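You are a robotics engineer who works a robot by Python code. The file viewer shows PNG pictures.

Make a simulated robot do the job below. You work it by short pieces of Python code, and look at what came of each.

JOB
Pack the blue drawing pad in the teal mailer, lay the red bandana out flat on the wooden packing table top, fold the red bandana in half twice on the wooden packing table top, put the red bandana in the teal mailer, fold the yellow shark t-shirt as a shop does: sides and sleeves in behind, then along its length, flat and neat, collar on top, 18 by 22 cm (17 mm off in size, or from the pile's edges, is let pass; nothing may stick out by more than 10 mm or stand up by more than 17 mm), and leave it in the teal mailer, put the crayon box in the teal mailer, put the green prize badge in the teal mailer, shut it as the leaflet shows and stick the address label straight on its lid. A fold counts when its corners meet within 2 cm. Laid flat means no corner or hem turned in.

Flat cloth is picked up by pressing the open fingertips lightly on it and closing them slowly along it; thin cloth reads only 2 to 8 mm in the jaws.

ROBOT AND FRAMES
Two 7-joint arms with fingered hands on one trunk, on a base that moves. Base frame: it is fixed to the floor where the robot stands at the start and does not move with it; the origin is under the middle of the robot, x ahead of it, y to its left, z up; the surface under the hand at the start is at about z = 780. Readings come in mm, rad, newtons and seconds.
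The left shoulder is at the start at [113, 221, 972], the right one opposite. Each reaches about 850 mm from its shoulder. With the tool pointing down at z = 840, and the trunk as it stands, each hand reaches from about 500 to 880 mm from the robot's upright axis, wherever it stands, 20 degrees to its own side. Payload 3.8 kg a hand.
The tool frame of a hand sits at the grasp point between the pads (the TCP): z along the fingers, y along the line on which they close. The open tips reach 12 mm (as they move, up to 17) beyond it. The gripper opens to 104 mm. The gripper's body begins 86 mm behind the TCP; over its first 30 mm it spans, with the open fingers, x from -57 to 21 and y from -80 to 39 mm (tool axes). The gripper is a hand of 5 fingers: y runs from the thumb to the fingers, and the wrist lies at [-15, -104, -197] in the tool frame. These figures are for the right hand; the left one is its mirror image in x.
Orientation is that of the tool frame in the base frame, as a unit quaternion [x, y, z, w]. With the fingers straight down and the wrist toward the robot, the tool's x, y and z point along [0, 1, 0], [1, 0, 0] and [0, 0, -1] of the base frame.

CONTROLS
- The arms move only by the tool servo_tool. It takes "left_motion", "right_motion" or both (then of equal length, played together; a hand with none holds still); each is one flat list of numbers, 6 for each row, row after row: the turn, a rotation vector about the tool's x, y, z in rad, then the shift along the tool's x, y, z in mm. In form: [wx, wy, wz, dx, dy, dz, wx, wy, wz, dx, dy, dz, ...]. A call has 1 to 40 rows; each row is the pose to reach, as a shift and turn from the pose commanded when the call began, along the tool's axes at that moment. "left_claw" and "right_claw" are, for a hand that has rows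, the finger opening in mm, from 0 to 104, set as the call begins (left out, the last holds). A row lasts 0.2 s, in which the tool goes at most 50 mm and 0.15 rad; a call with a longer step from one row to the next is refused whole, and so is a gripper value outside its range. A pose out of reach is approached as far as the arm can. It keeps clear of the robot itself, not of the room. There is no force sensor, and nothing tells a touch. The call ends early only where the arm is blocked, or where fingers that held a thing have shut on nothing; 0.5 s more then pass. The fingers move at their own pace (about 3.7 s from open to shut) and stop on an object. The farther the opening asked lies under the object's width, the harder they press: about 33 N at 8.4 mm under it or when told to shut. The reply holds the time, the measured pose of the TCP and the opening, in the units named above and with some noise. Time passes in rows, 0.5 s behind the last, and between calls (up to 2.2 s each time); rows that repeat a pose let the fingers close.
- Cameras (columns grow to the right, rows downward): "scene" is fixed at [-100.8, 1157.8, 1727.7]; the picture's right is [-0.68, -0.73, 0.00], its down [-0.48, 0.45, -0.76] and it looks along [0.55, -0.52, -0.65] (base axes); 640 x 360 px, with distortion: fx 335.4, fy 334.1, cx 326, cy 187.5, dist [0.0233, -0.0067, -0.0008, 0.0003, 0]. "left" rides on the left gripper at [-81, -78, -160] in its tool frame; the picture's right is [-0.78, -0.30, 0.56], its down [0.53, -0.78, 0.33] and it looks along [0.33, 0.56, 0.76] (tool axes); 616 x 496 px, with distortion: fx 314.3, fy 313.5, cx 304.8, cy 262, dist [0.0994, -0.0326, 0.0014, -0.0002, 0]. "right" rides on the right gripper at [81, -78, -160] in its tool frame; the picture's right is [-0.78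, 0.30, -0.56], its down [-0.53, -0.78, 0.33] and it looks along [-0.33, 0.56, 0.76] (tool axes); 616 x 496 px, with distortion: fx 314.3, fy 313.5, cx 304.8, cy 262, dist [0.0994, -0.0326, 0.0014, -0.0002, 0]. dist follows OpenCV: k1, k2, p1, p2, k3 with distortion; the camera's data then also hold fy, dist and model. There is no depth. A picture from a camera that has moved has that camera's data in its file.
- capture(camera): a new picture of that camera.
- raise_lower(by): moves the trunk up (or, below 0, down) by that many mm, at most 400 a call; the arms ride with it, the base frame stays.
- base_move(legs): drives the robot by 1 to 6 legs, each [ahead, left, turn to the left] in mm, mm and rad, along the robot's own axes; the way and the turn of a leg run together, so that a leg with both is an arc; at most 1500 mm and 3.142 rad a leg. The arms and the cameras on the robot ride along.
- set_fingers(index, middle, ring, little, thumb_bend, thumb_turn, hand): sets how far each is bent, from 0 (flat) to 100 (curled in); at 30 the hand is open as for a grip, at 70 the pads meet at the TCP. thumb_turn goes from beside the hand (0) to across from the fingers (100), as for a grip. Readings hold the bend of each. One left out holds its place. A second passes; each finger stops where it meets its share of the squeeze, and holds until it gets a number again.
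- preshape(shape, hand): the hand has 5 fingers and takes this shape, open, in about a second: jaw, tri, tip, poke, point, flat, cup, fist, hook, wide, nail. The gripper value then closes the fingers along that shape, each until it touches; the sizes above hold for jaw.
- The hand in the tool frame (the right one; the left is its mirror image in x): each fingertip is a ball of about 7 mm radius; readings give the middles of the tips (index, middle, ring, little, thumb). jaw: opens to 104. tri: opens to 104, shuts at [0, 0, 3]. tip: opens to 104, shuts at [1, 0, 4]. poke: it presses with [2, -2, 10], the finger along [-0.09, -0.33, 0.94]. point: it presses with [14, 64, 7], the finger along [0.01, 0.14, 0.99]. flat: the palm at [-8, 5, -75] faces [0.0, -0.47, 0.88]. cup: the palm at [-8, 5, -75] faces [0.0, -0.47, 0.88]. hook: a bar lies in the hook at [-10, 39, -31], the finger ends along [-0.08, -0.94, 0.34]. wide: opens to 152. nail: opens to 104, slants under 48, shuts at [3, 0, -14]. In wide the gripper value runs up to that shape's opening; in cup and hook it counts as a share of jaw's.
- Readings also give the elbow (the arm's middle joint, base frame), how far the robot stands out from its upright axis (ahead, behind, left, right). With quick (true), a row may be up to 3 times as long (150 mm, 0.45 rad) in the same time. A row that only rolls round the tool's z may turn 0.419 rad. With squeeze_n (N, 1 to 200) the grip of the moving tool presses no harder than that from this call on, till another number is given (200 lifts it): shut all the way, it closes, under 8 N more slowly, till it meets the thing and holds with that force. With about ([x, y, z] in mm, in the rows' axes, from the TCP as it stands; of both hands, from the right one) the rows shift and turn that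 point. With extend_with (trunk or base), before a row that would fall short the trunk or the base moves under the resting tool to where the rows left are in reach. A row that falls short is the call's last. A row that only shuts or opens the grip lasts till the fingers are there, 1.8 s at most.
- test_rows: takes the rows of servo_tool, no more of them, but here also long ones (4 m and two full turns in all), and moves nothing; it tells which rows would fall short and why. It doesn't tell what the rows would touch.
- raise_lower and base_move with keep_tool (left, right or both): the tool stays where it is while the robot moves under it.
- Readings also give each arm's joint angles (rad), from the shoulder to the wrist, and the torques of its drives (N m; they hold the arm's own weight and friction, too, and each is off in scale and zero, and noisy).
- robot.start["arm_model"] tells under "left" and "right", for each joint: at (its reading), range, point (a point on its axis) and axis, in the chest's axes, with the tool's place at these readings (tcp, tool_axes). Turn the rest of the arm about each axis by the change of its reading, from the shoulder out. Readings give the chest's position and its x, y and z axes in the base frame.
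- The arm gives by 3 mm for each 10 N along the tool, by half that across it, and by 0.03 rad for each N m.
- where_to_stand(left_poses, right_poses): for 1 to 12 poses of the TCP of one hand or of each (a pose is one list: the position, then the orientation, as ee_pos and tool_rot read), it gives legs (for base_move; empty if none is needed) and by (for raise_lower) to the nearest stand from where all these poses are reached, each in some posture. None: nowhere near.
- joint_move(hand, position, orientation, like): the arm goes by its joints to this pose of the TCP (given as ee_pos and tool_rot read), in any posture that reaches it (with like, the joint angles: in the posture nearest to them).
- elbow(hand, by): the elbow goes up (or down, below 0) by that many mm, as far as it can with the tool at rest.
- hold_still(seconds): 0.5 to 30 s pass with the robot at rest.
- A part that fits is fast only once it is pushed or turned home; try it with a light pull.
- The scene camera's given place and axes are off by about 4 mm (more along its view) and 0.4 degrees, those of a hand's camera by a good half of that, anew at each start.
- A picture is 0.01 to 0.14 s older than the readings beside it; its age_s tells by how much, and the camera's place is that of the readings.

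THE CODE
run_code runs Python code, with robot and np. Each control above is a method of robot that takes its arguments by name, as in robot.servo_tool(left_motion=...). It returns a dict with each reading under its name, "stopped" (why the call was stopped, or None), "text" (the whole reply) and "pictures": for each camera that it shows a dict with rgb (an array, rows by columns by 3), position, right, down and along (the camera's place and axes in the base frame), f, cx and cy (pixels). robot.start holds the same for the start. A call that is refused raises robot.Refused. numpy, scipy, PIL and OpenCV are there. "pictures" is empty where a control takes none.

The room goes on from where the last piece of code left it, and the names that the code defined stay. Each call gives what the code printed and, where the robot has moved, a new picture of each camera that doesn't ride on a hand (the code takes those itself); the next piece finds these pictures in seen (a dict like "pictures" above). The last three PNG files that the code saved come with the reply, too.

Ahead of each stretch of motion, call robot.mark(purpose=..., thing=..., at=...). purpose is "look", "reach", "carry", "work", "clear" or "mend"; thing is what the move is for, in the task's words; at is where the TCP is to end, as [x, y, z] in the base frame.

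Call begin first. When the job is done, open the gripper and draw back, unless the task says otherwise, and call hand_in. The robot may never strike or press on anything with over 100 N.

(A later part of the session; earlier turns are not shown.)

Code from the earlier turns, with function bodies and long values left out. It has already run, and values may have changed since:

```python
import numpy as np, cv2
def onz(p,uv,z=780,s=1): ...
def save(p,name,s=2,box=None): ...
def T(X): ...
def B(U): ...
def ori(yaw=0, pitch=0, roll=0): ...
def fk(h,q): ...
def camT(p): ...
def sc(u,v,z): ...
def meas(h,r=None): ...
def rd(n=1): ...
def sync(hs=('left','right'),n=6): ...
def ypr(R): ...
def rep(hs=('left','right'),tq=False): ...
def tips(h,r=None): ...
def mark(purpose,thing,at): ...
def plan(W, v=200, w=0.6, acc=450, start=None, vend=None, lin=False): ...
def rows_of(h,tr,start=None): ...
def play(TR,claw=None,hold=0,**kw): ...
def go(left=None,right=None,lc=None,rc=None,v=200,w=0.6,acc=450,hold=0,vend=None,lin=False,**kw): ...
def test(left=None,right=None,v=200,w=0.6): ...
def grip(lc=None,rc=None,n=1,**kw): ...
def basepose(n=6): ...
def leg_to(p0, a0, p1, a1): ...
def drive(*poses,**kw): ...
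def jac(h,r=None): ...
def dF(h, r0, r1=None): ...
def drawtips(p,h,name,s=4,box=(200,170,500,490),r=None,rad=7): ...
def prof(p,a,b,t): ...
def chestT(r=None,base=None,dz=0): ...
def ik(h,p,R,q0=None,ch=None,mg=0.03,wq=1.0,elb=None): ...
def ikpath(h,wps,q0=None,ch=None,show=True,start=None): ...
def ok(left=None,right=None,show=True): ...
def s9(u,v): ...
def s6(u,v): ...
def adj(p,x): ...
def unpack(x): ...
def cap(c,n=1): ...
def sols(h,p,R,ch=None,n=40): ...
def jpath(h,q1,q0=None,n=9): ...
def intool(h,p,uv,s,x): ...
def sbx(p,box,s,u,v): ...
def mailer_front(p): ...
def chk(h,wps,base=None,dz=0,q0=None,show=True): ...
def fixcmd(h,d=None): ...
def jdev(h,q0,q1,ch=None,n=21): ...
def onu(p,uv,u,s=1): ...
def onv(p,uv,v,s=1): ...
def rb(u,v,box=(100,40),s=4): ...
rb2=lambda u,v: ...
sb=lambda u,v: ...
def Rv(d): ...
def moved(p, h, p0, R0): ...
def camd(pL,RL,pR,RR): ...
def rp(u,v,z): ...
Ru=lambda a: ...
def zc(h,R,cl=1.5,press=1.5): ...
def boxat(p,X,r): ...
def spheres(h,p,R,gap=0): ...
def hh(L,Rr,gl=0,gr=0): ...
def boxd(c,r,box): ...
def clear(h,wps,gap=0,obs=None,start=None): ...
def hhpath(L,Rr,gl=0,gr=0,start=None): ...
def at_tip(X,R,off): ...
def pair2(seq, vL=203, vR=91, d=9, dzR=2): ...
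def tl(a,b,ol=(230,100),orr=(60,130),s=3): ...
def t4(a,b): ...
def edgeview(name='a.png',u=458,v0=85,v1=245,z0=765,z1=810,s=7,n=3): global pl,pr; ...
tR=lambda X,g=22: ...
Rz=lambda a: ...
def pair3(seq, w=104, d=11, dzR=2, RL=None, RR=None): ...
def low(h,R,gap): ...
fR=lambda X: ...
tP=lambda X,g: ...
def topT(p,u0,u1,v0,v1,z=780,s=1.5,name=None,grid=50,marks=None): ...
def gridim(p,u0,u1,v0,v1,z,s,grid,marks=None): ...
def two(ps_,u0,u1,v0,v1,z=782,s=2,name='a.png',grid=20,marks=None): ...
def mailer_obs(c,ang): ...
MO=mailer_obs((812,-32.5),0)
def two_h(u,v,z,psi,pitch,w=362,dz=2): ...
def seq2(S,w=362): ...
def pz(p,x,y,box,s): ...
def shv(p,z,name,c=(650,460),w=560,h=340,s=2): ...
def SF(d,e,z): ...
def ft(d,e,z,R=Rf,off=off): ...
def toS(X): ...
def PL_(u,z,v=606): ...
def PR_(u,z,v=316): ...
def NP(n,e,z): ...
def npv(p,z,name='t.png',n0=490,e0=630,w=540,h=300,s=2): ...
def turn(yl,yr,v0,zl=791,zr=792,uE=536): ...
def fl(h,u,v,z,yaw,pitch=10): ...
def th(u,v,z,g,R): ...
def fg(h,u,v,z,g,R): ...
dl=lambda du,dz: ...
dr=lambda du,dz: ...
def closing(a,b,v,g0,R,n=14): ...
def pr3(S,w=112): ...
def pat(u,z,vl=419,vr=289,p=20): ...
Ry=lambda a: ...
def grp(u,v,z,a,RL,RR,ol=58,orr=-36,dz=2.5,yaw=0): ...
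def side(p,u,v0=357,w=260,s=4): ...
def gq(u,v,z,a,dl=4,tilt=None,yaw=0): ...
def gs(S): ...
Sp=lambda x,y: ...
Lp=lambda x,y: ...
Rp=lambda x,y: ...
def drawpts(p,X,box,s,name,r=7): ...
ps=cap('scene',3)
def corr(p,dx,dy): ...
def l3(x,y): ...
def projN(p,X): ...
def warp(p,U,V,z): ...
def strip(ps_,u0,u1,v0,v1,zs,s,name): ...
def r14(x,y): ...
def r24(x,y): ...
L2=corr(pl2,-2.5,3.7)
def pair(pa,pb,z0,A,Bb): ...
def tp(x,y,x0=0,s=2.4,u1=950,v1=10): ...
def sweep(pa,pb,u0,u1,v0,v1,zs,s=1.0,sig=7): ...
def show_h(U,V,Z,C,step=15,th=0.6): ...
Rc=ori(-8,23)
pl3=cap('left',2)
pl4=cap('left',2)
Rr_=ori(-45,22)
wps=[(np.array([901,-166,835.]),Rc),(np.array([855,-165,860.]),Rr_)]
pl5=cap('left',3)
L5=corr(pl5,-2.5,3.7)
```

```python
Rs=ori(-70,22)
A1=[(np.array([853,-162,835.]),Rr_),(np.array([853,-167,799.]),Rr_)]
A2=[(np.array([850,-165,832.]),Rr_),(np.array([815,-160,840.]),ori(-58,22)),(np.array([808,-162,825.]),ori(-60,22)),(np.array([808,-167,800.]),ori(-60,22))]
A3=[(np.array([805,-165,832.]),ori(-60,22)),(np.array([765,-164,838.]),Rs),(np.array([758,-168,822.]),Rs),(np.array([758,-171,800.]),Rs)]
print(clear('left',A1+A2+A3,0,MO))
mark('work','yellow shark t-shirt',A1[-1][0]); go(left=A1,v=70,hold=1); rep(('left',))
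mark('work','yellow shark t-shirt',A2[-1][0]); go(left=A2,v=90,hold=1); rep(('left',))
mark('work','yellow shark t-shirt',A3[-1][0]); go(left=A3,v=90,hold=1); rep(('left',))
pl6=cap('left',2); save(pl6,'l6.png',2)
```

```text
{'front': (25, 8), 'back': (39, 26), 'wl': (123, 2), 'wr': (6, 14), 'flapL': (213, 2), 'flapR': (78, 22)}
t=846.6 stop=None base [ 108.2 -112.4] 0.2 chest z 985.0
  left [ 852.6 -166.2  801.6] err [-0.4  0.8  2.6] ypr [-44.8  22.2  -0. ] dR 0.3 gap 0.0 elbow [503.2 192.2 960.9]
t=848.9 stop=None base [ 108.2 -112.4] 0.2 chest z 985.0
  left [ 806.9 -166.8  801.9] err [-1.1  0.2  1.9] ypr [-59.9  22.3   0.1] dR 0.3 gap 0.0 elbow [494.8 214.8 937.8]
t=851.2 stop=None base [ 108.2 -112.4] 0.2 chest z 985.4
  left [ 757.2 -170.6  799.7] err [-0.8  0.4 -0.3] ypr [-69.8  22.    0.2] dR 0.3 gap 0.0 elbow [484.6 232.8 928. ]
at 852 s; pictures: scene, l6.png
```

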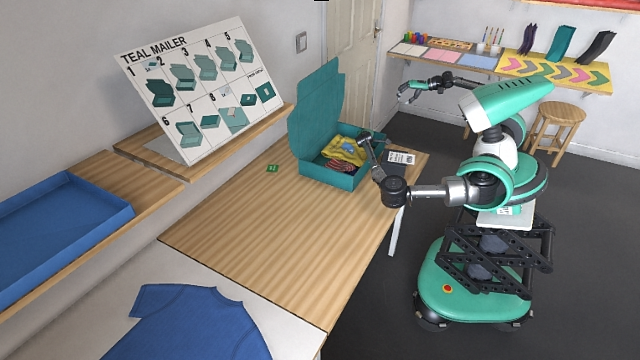

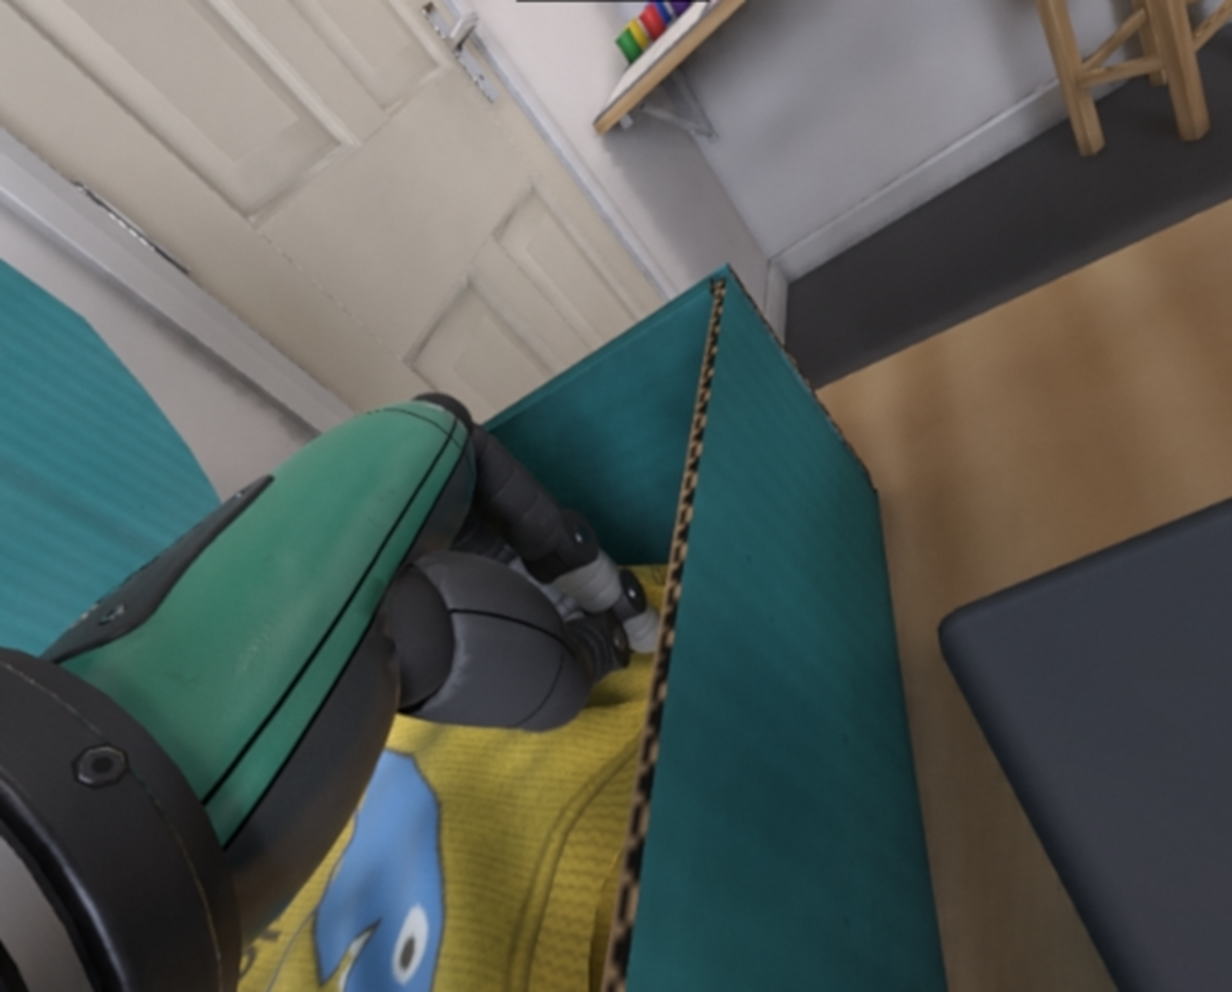

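```python
W1=[(np.array([759,-168,835.]),Rs),(np.array([790,-115,905.]),ori(-35,18))]
W2=[(np.array([830,-30,890.]),ori(-40,22))]
print(clear('left',W1+W2,0,MO))
mark('work','yellow shark t-shirt',(842,-30,800))
go(left=W1,v=150); pl7=cap('left',3); L7=corr(pl7,-2.5,3.7)
go(left=W2,v=150); pl8=cap('left',3); L8=corr(pl8,-2.5,3.7)
save(pl7,'l7.png',2); save(pl8,'l8.png',2)
two([L7,L8],680,950,-220,10,806,2.4,'a.png',20)
U,V,Z,C=sweep(L7,L8,720,935,-205,-5,np.arange(788,836,1.0)); show_h(U,V,Z,C,12)
```

```text
{'front': (25, 8), 'back': (65, 26), 'wl': (128, 2), 'wr': (6, 14), 'flapL': (152, 4), 'flapR': (140, 26)}
       -5  -17  -29  -41  -53  -65  -77  -89 -101 -113 -125 -137 -149 -161 -173 -185 -197
 935  822    .    .    .    .    .    .    .    .    .    .    .  803    .  815  809  808
 923  825    .    .    .    .    .    .    .    .    .    .    .    .    .  808  808  807
 911    .    .    .    .    .    .  808    .    .    .    .    .    .    .  809  807  805
 899    .    .    .  792  809  799    .    .    .    .    .    .    .    .  810  808  808
 887  805  805  806  803  809  806    .    .    .    .    .    .    .    .  810  810  810
 875  804  805  807  808  805  805  802  802  800  797    .    .    .  813  810  808  801
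 863  806  806  807  810  806  805  805  804  803  799  802  806  807  806  804  802  801
 851  809  808  809  811  807  806  805  805  804  801  807  808  808  807  806  804  801
 839  811  805  806  812  807  806  806  805  804  803  810  809  808  809  810    .  800
 827  805  805  805  811  807  806  806  805  804  807  810  809  808  811  809    .    .
 815  806  806  809  809  806  806  805  804  805  810  810  809  808  811  810  807  804
 803  805    .    .    .  806  805  804  804  806  810  810  808  808  809  810  809  804
 791    .    .    .    .    .  805  804  806  807  801  800  803  804  806  808  810  808
 779    .    .    .    .    .  807  806  803  801  801  799  803  801  800  803  811  808
 767    .    .    .    .    .    .  805  803  801  796  792  791  797  797  795  810  807
 755    .    .    .    .    .    .    .  793  791  788  788  788    .    .    .  810  805
 743    .    .    .    .    .    .    .    .  800    .  795    .    .    .    .    .  805
 731    .    .    .    .    .    .    .    .  808  813  800    .    .    .    .    .    .
at 856 s; pictures: scene, l7.png, l8.png, a.png
```

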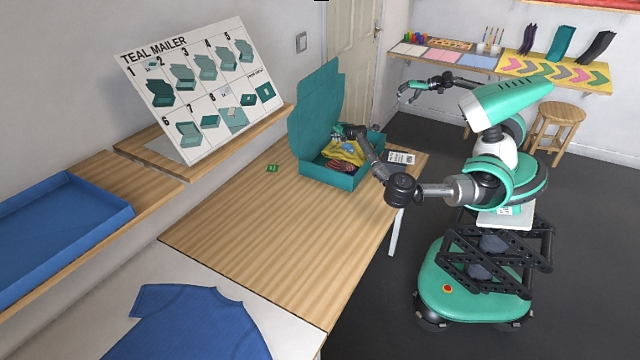

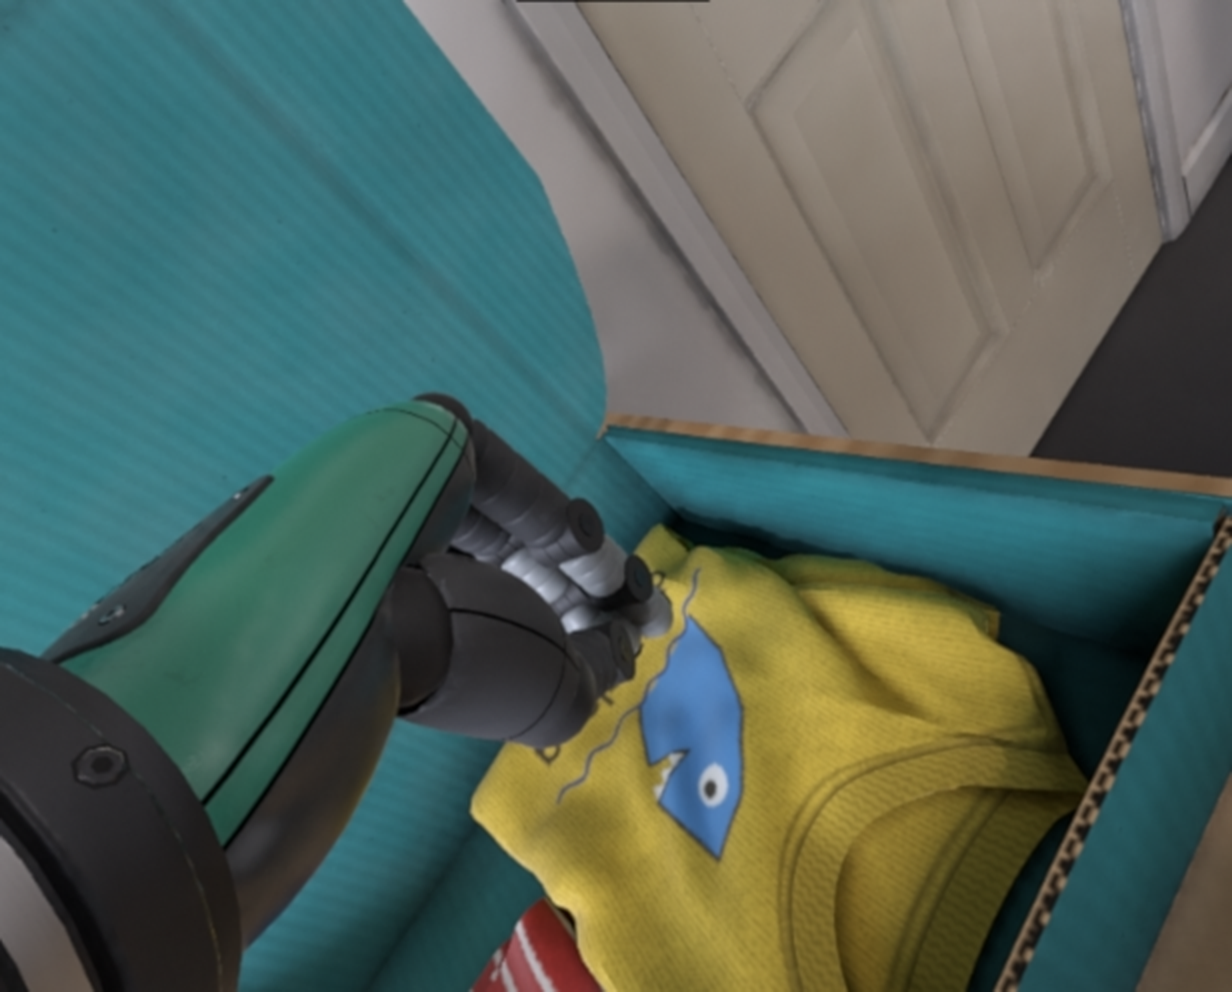

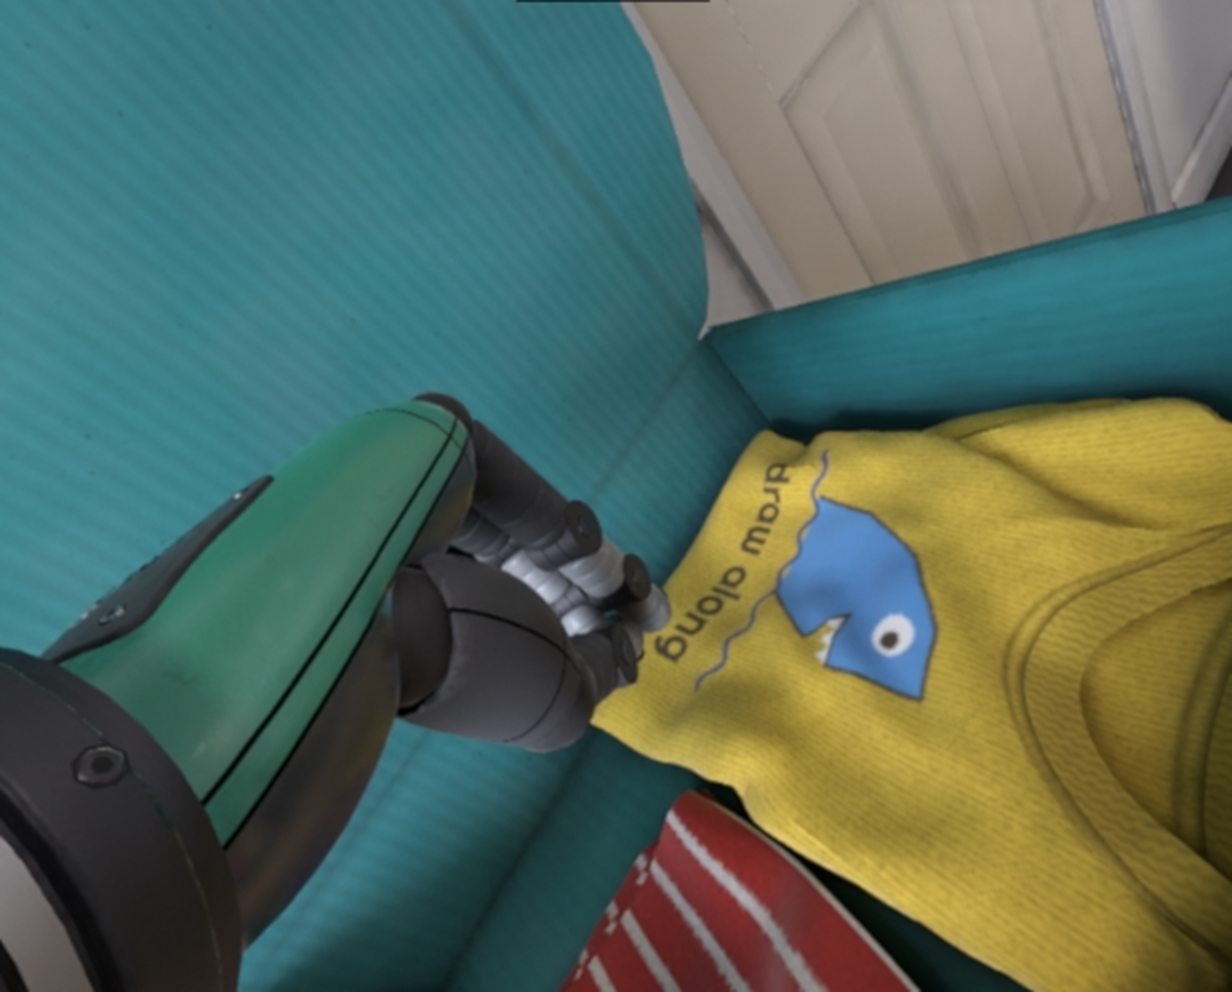

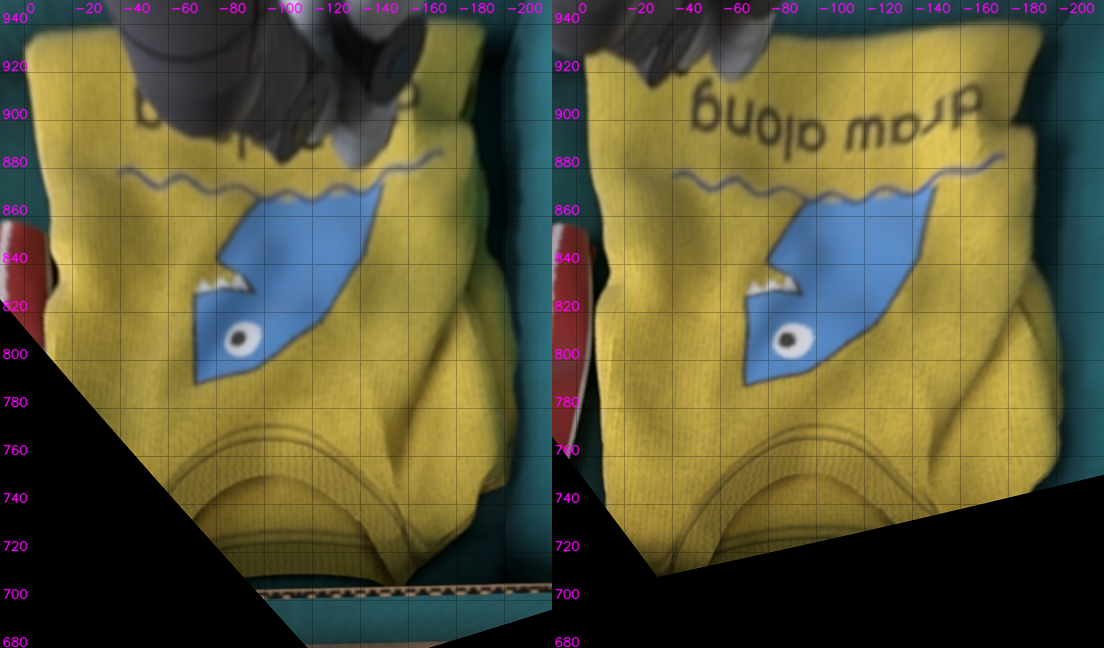

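```python
Rh=ori(-55,18)
A=[(np.array([838,-34,835.]),Rh),(np.array([838,-34,799.]),Rh)]
print(clear('left',A,0,MO))
go(left=A,v=90,hold=1); rep(('left',))
W=[(np.array([836,-34,835.]),Rh),(np.array([770,0,940.]),ori(-30,22))]
mark('clear','yellow shark t-shirt',W[-1][0])
go(left=W,v=180); pl9=cap('left',3); L9=corr(pl9,-2.5,3.7)
save(pl9,'l9.png',2)
two([L9,L7],680,950,-220,10,806,2.4,'a.png',20)
pr=cap('right',3); save(pr,'r.png',2)
for uv in [(1112,330),(1057,290),(1150,310)]: print(T(onz(ps,uv,0,2)))
```

```text
{'front': (36, 0), 'back': (49, 26), 'wl': (50, 2), 'wr': (140, 14), 'flapL': (134, 6), 'flapR': (185, 14)}
t=858.0 stop=None base [ 108.2 -112.4] 0.2 chest z 985.4
  left [837.2 -34.  799.9] err [-0.8 -0.   0.9] ypr [-55.   18.    0.1] dR 0.1 gap 0.0 elbow [470.1 265.6 944.8]
[ -317.7 -1812.2     0. ]
[  -88.4 -2032.8     0. ]
[ -454.2 -2055.      0. ]
at 860 s; pictures: scene, l9.png, a.png, r.png
```

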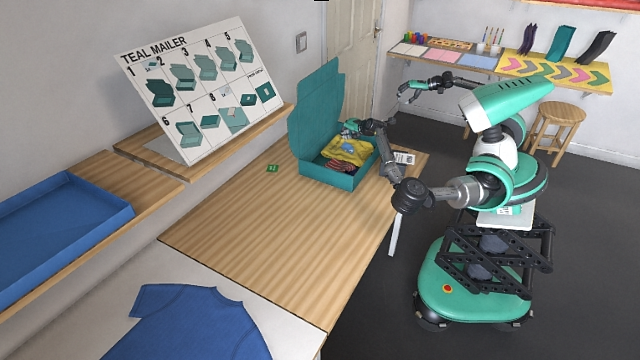

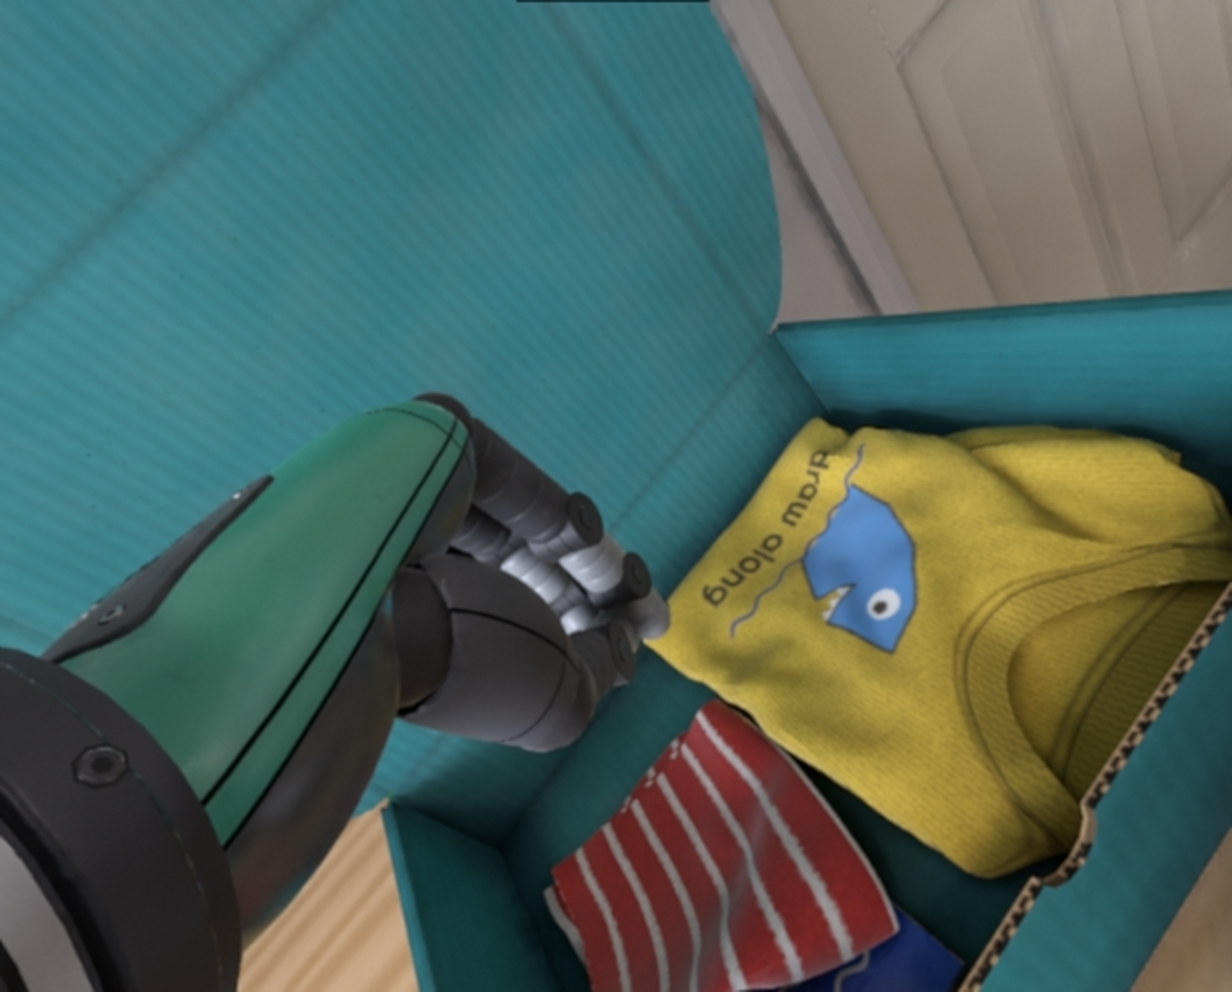

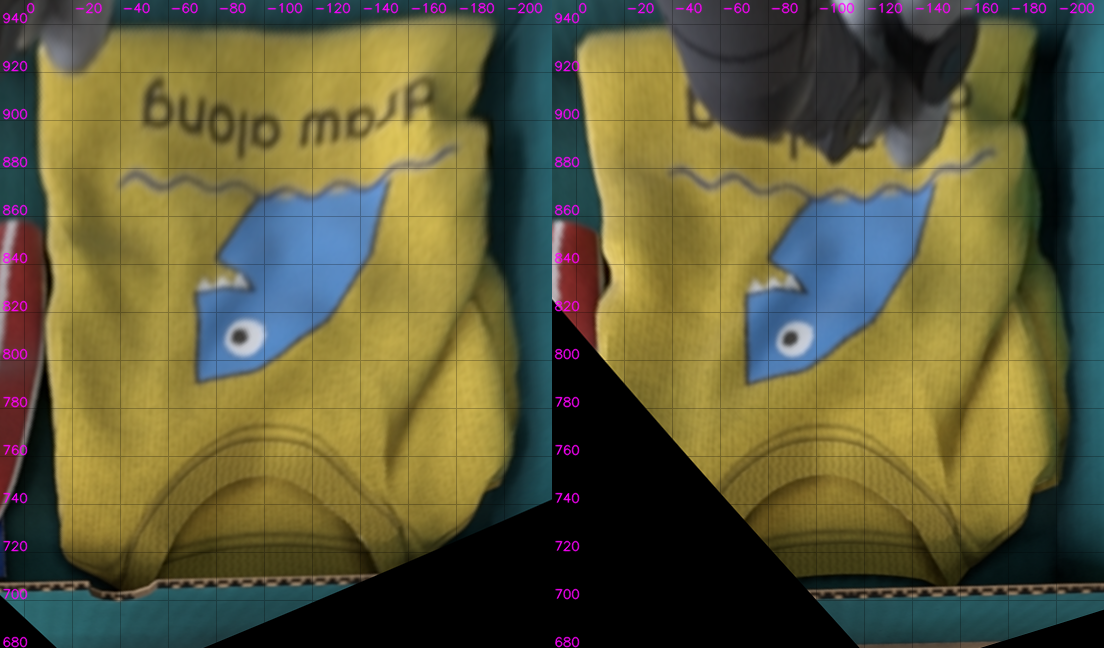

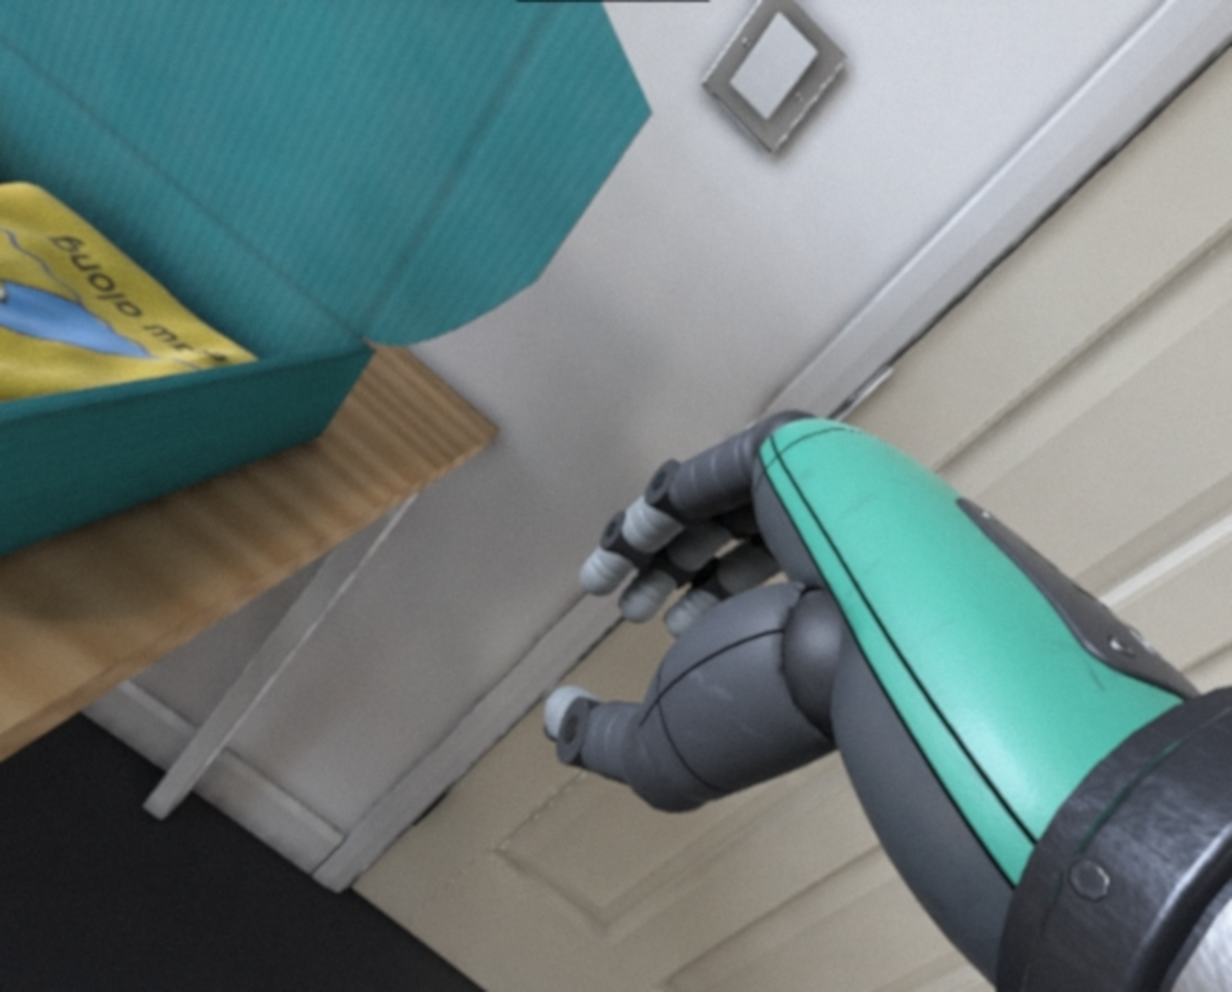

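```python
two([L7,L8,L9],690,960,-240,-140,867,3.2,'a.png',10)
two([L7,L8,L9],690,960,-240,-140,803,3.2,'b.png',10)
two([L7,L8,L9],690,960,-60,40,800,3.2,'c.png',10)
for p in (L7,L8,L9): print(camT(p)['position'])
```

```text
[ 640.7 -106.7 1034.3]
[ 675.6   -2.9 1010.2]
[ 613.3   -1.3 1059.7]
at 860 s; pictures: a.png, b.png, c.png
```

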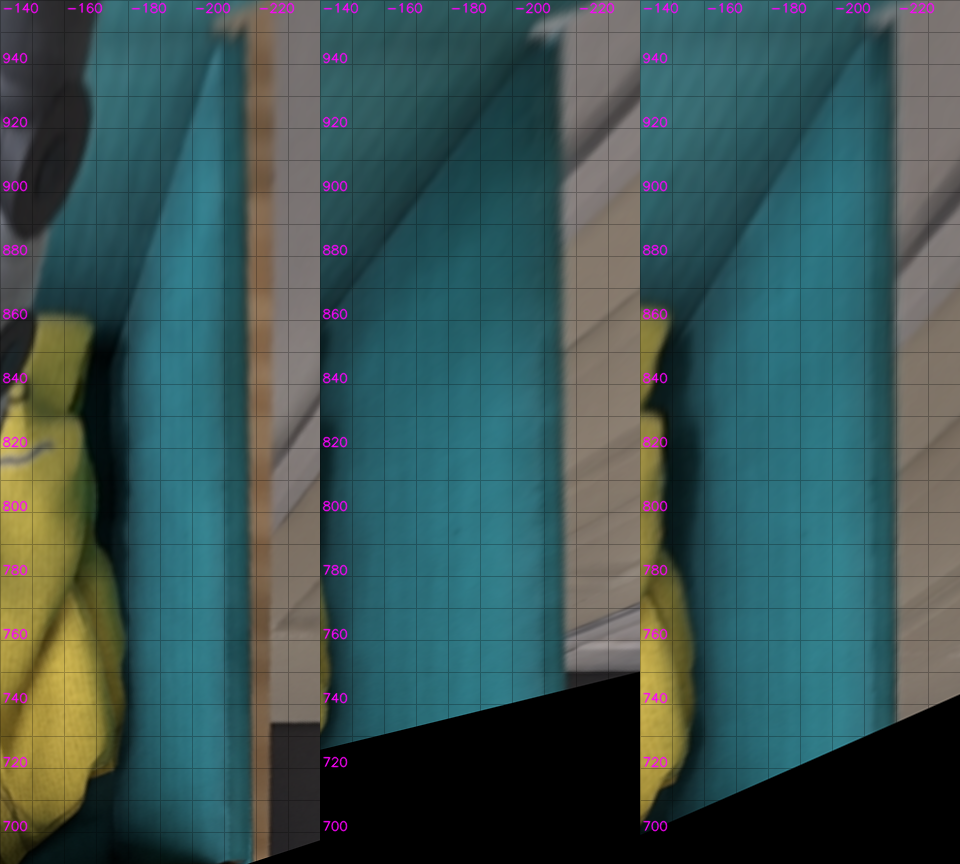

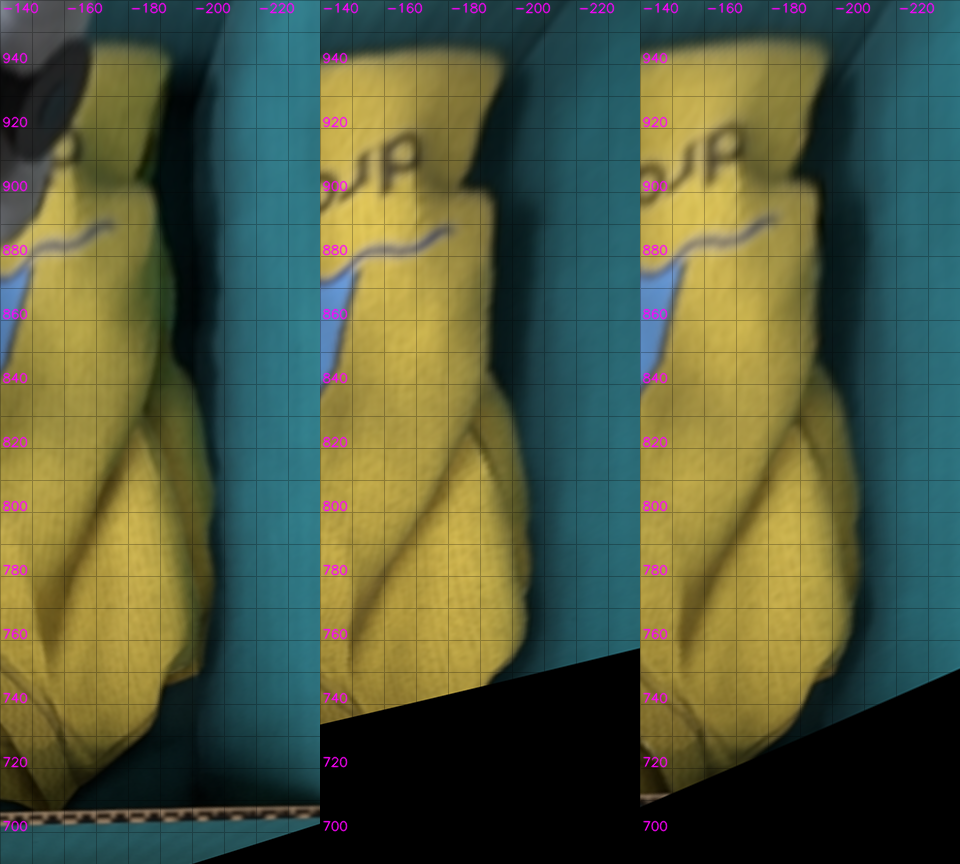

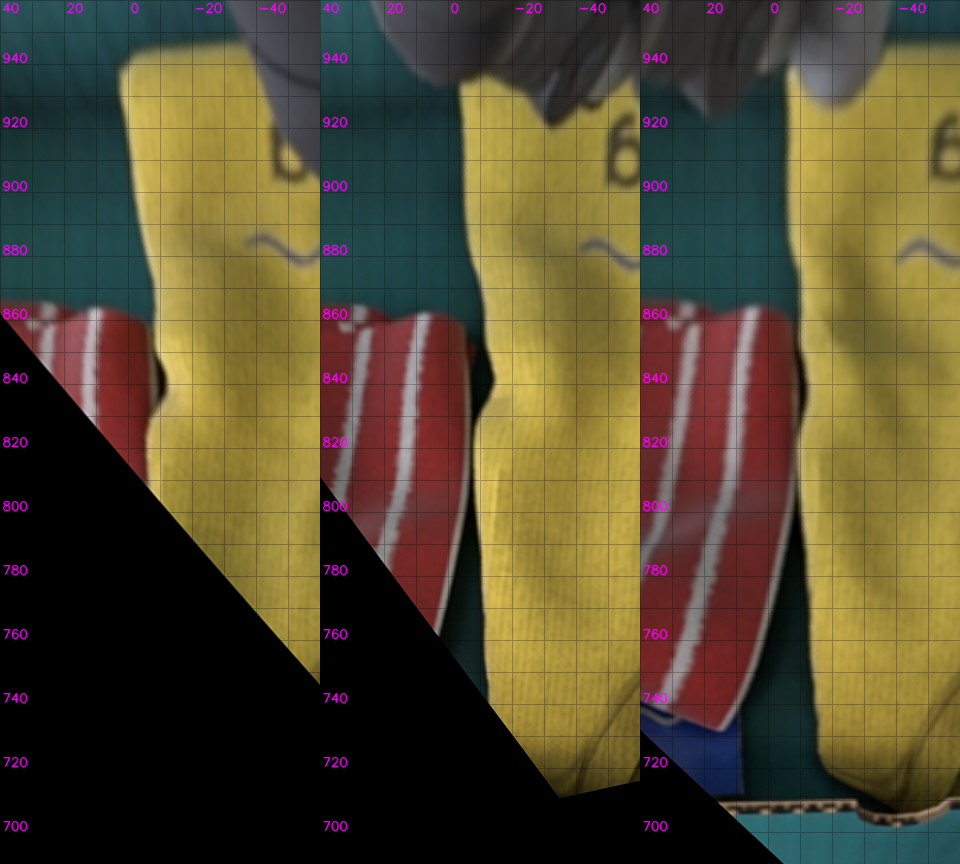

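```python
MO['wr']=(np.array([815,-213.,823.5]),(133,4.5,43.5),0)
Rq=ori(-88,0)
W=[(np.array([778,-70,900.]),ori(-62,10)),(np.array([786,-118,845.]),Rq),(np.array([786,-118,797.]),Rq),(np.array([786,-132,797.]),Rq)]
print(clear('left',W,90,MO)); chk('left',W); ok(left=W)
print(low('left',Rq,90))
print(tips('left'))
```

```text
{'front': (58, 9), 'back': (90, 25), 'wl': (126, 10), 'wr': (9, 25), 'flapL': (171, 2), 'flapR': (103, 26)}
left None [0.0, 0.0, 0.0, 0.0] [1.89, 0.18, -1.35, 0.82, 1.91, -1.3, -0.96] [513.8 137.1 961.6]
-11.5
[[768.5  -8.2 937.8]
 [780.    8.5 938.5]
 [785.9  22.7 941.3]
 [791.3  38.  953.3]
 [770.    3.5 940.5]]
at 860 s; pictures: scene
```

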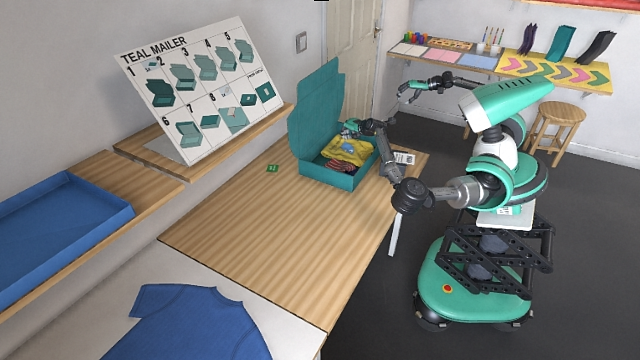

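```python
mark('work','yellow shark t-shirt',(786,-132,797))
go(left=W[:2]+[(np.array([786,-118,825.]),Rq)],lc=90,v=100,w=0.5)
rep(('left',)); print(tips('left'))
pa=cap('left',2); save(pa,'l0.png',2)
```

```text
t=864.0 stop=None base [ 108.2 -112.4] 0.2 chest z 985.4
  left [ 785.6 -117.7  825.2] err [-0.4  0.3  0.2] ypr [-87.9   0.1  -0.1] dR 0.2 gap 90.2 elbow [512.4 148.4 982.2]
[[ 781.4 -170.3  821.7]
 [ 798.8 -169.2  821. ]
 [ 815.5 -169.3  826. ]
 [ 830.6 -168.6  840.7]
 [ 784.   -65.1  821.9]]
at 864 s; pictures: scene, l0.png
```

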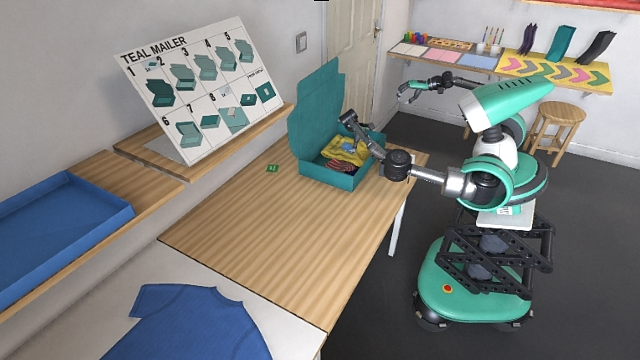

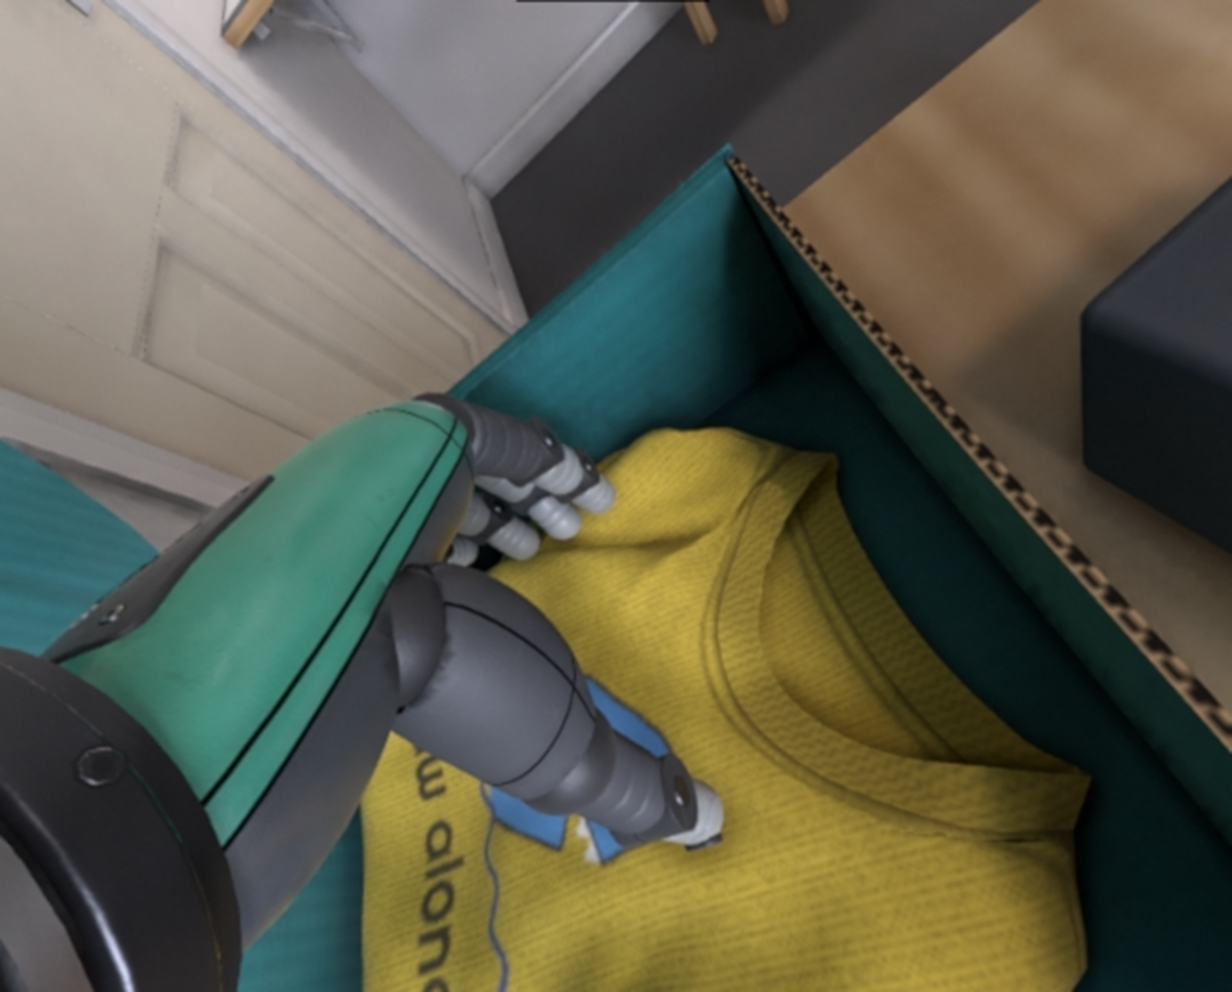

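```python
go(left=[(np.array([786,-118,796.5]),Rq)],v=50)
rep(('left',)); pa=cap('left',1)
e=meas('left')
go(left=[(np.array([786,-132,796.5]),Rq)],v=25)
rep(('left',)); print(tips('left')); pb=cap('left',1)
two([corr(pa,-2.5,3.7),corr(pb,-2.5,3.7)],670,900,-230,20,800,2.4,'a.png',10)
save(pb,'l0.png',2)
```

```text
t=865.1 stop=None base [ 108.2 -112.4] 0.2 chest z 985.8
  left [ 785.6 -117.8  800.8] err [-0.4  0.2  4.3] ypr [-87.8   0.2   0.1] dR 0.3 gap 90.2 elbow [511.6 152.6 973. ]
t=866.4 stop=None base [ 108.2 -112.4] 0.2 chest z 985.6
  left [ 785.7 -130.1  800.3] err [-0.3  1.9  3.8] ypr [-87.8   0.2   0.1] dR 0.3 gap 89.9 elbow [513.4 141.6 972.2]
[[ 782.  -181.1  796.3]
 [ 798.4 -180.5  795.2]
 [ 815.6 -180.4  800.5]
 [ 830.8 -180.9  816.1]
 [ 783.7  -77.4  797.4]]
at 866 s; pictures: scene, a.png, l0.png
```

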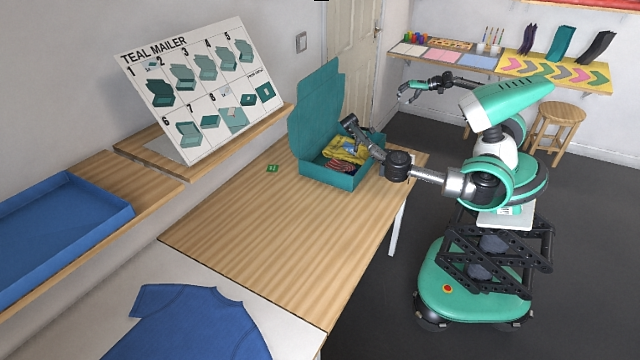

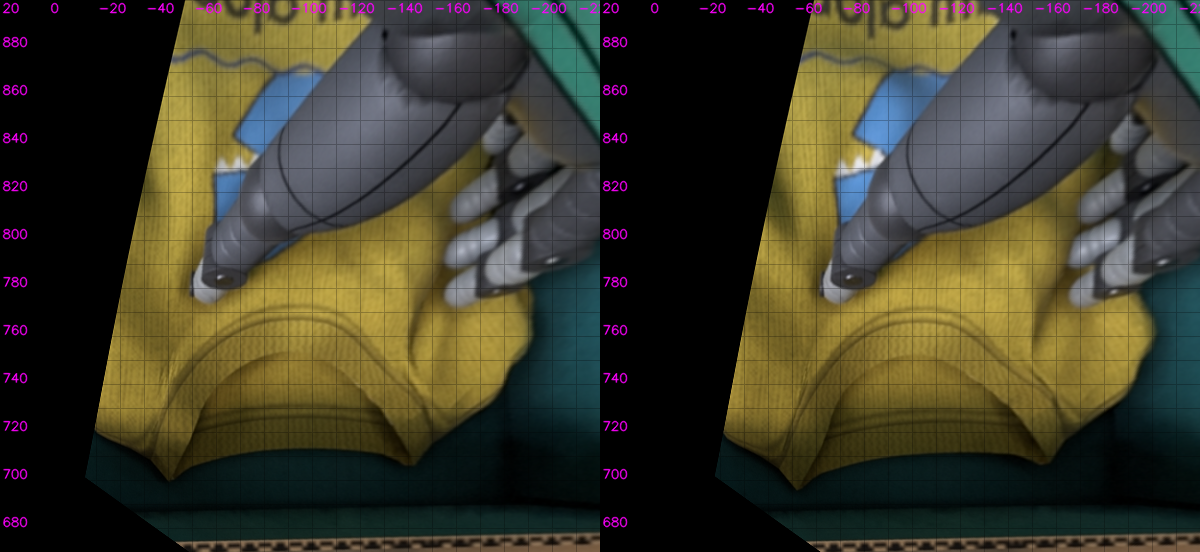

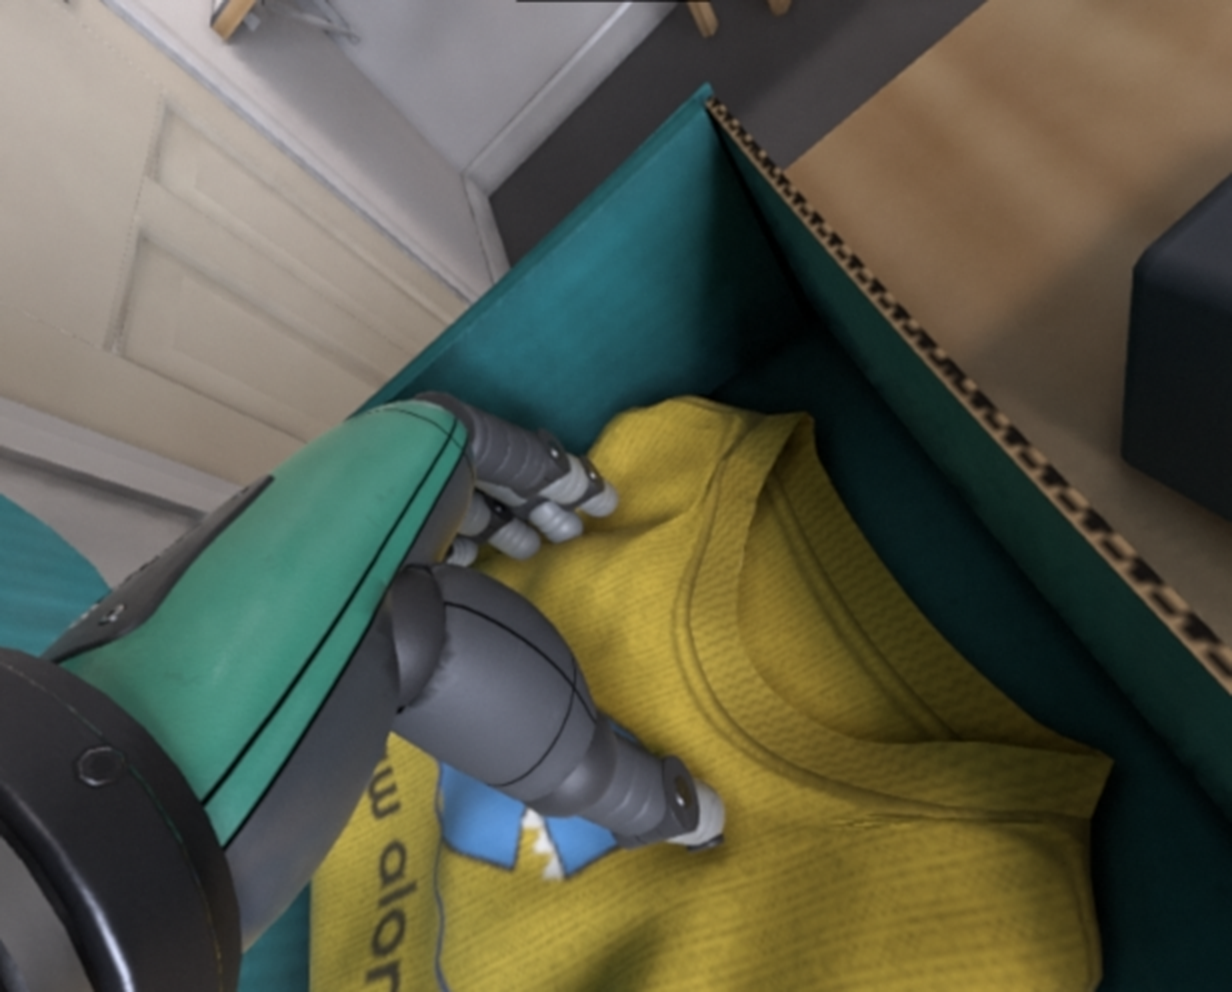

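```python
mark('work','yellow shark t-shirt',(786,-116,797))
go(left=[(np.array([786,-116,797.]),Rq)],v=25)
rep(('left',))
W1=[(np.array([786,-116,830.]),Rq),(np.array([790,-140,905.]),ori(-40,16))]
print(clear('left',W1,90,MO))
mark('clear','yellow shark t-shirt',W1[-1][0])
go(left=W1[:1],v=80)
go(left=W1[1:],v=150,lc=30); pl7=cap('left',3); L7=corr(pl7,-2.5,3.7)
save(pl7,'l7.png',2)
two([L9,L7],680,950,-220,10,803,2.4,'a.png',10)
```

```text
t=867.7 stop=None base [ 108.3 -112.6] 0.2 chest z 985.5
  left [ 785.5 -117.2  800.6] err [-0.5 -1.2  3.6] ypr [-87.9   0.4   0.1] dR 0.4 gap 88.6 elbow [511.8 152.7 971.1]
{'front': (60, 10), 'back': (76, 25), 'wl': (163, 2), 'wr': (25, 25), 'flapL': (173, 2), 'flapR': (100, 25)}
at 871 s; pictures: scene, l7.png, a.png
```

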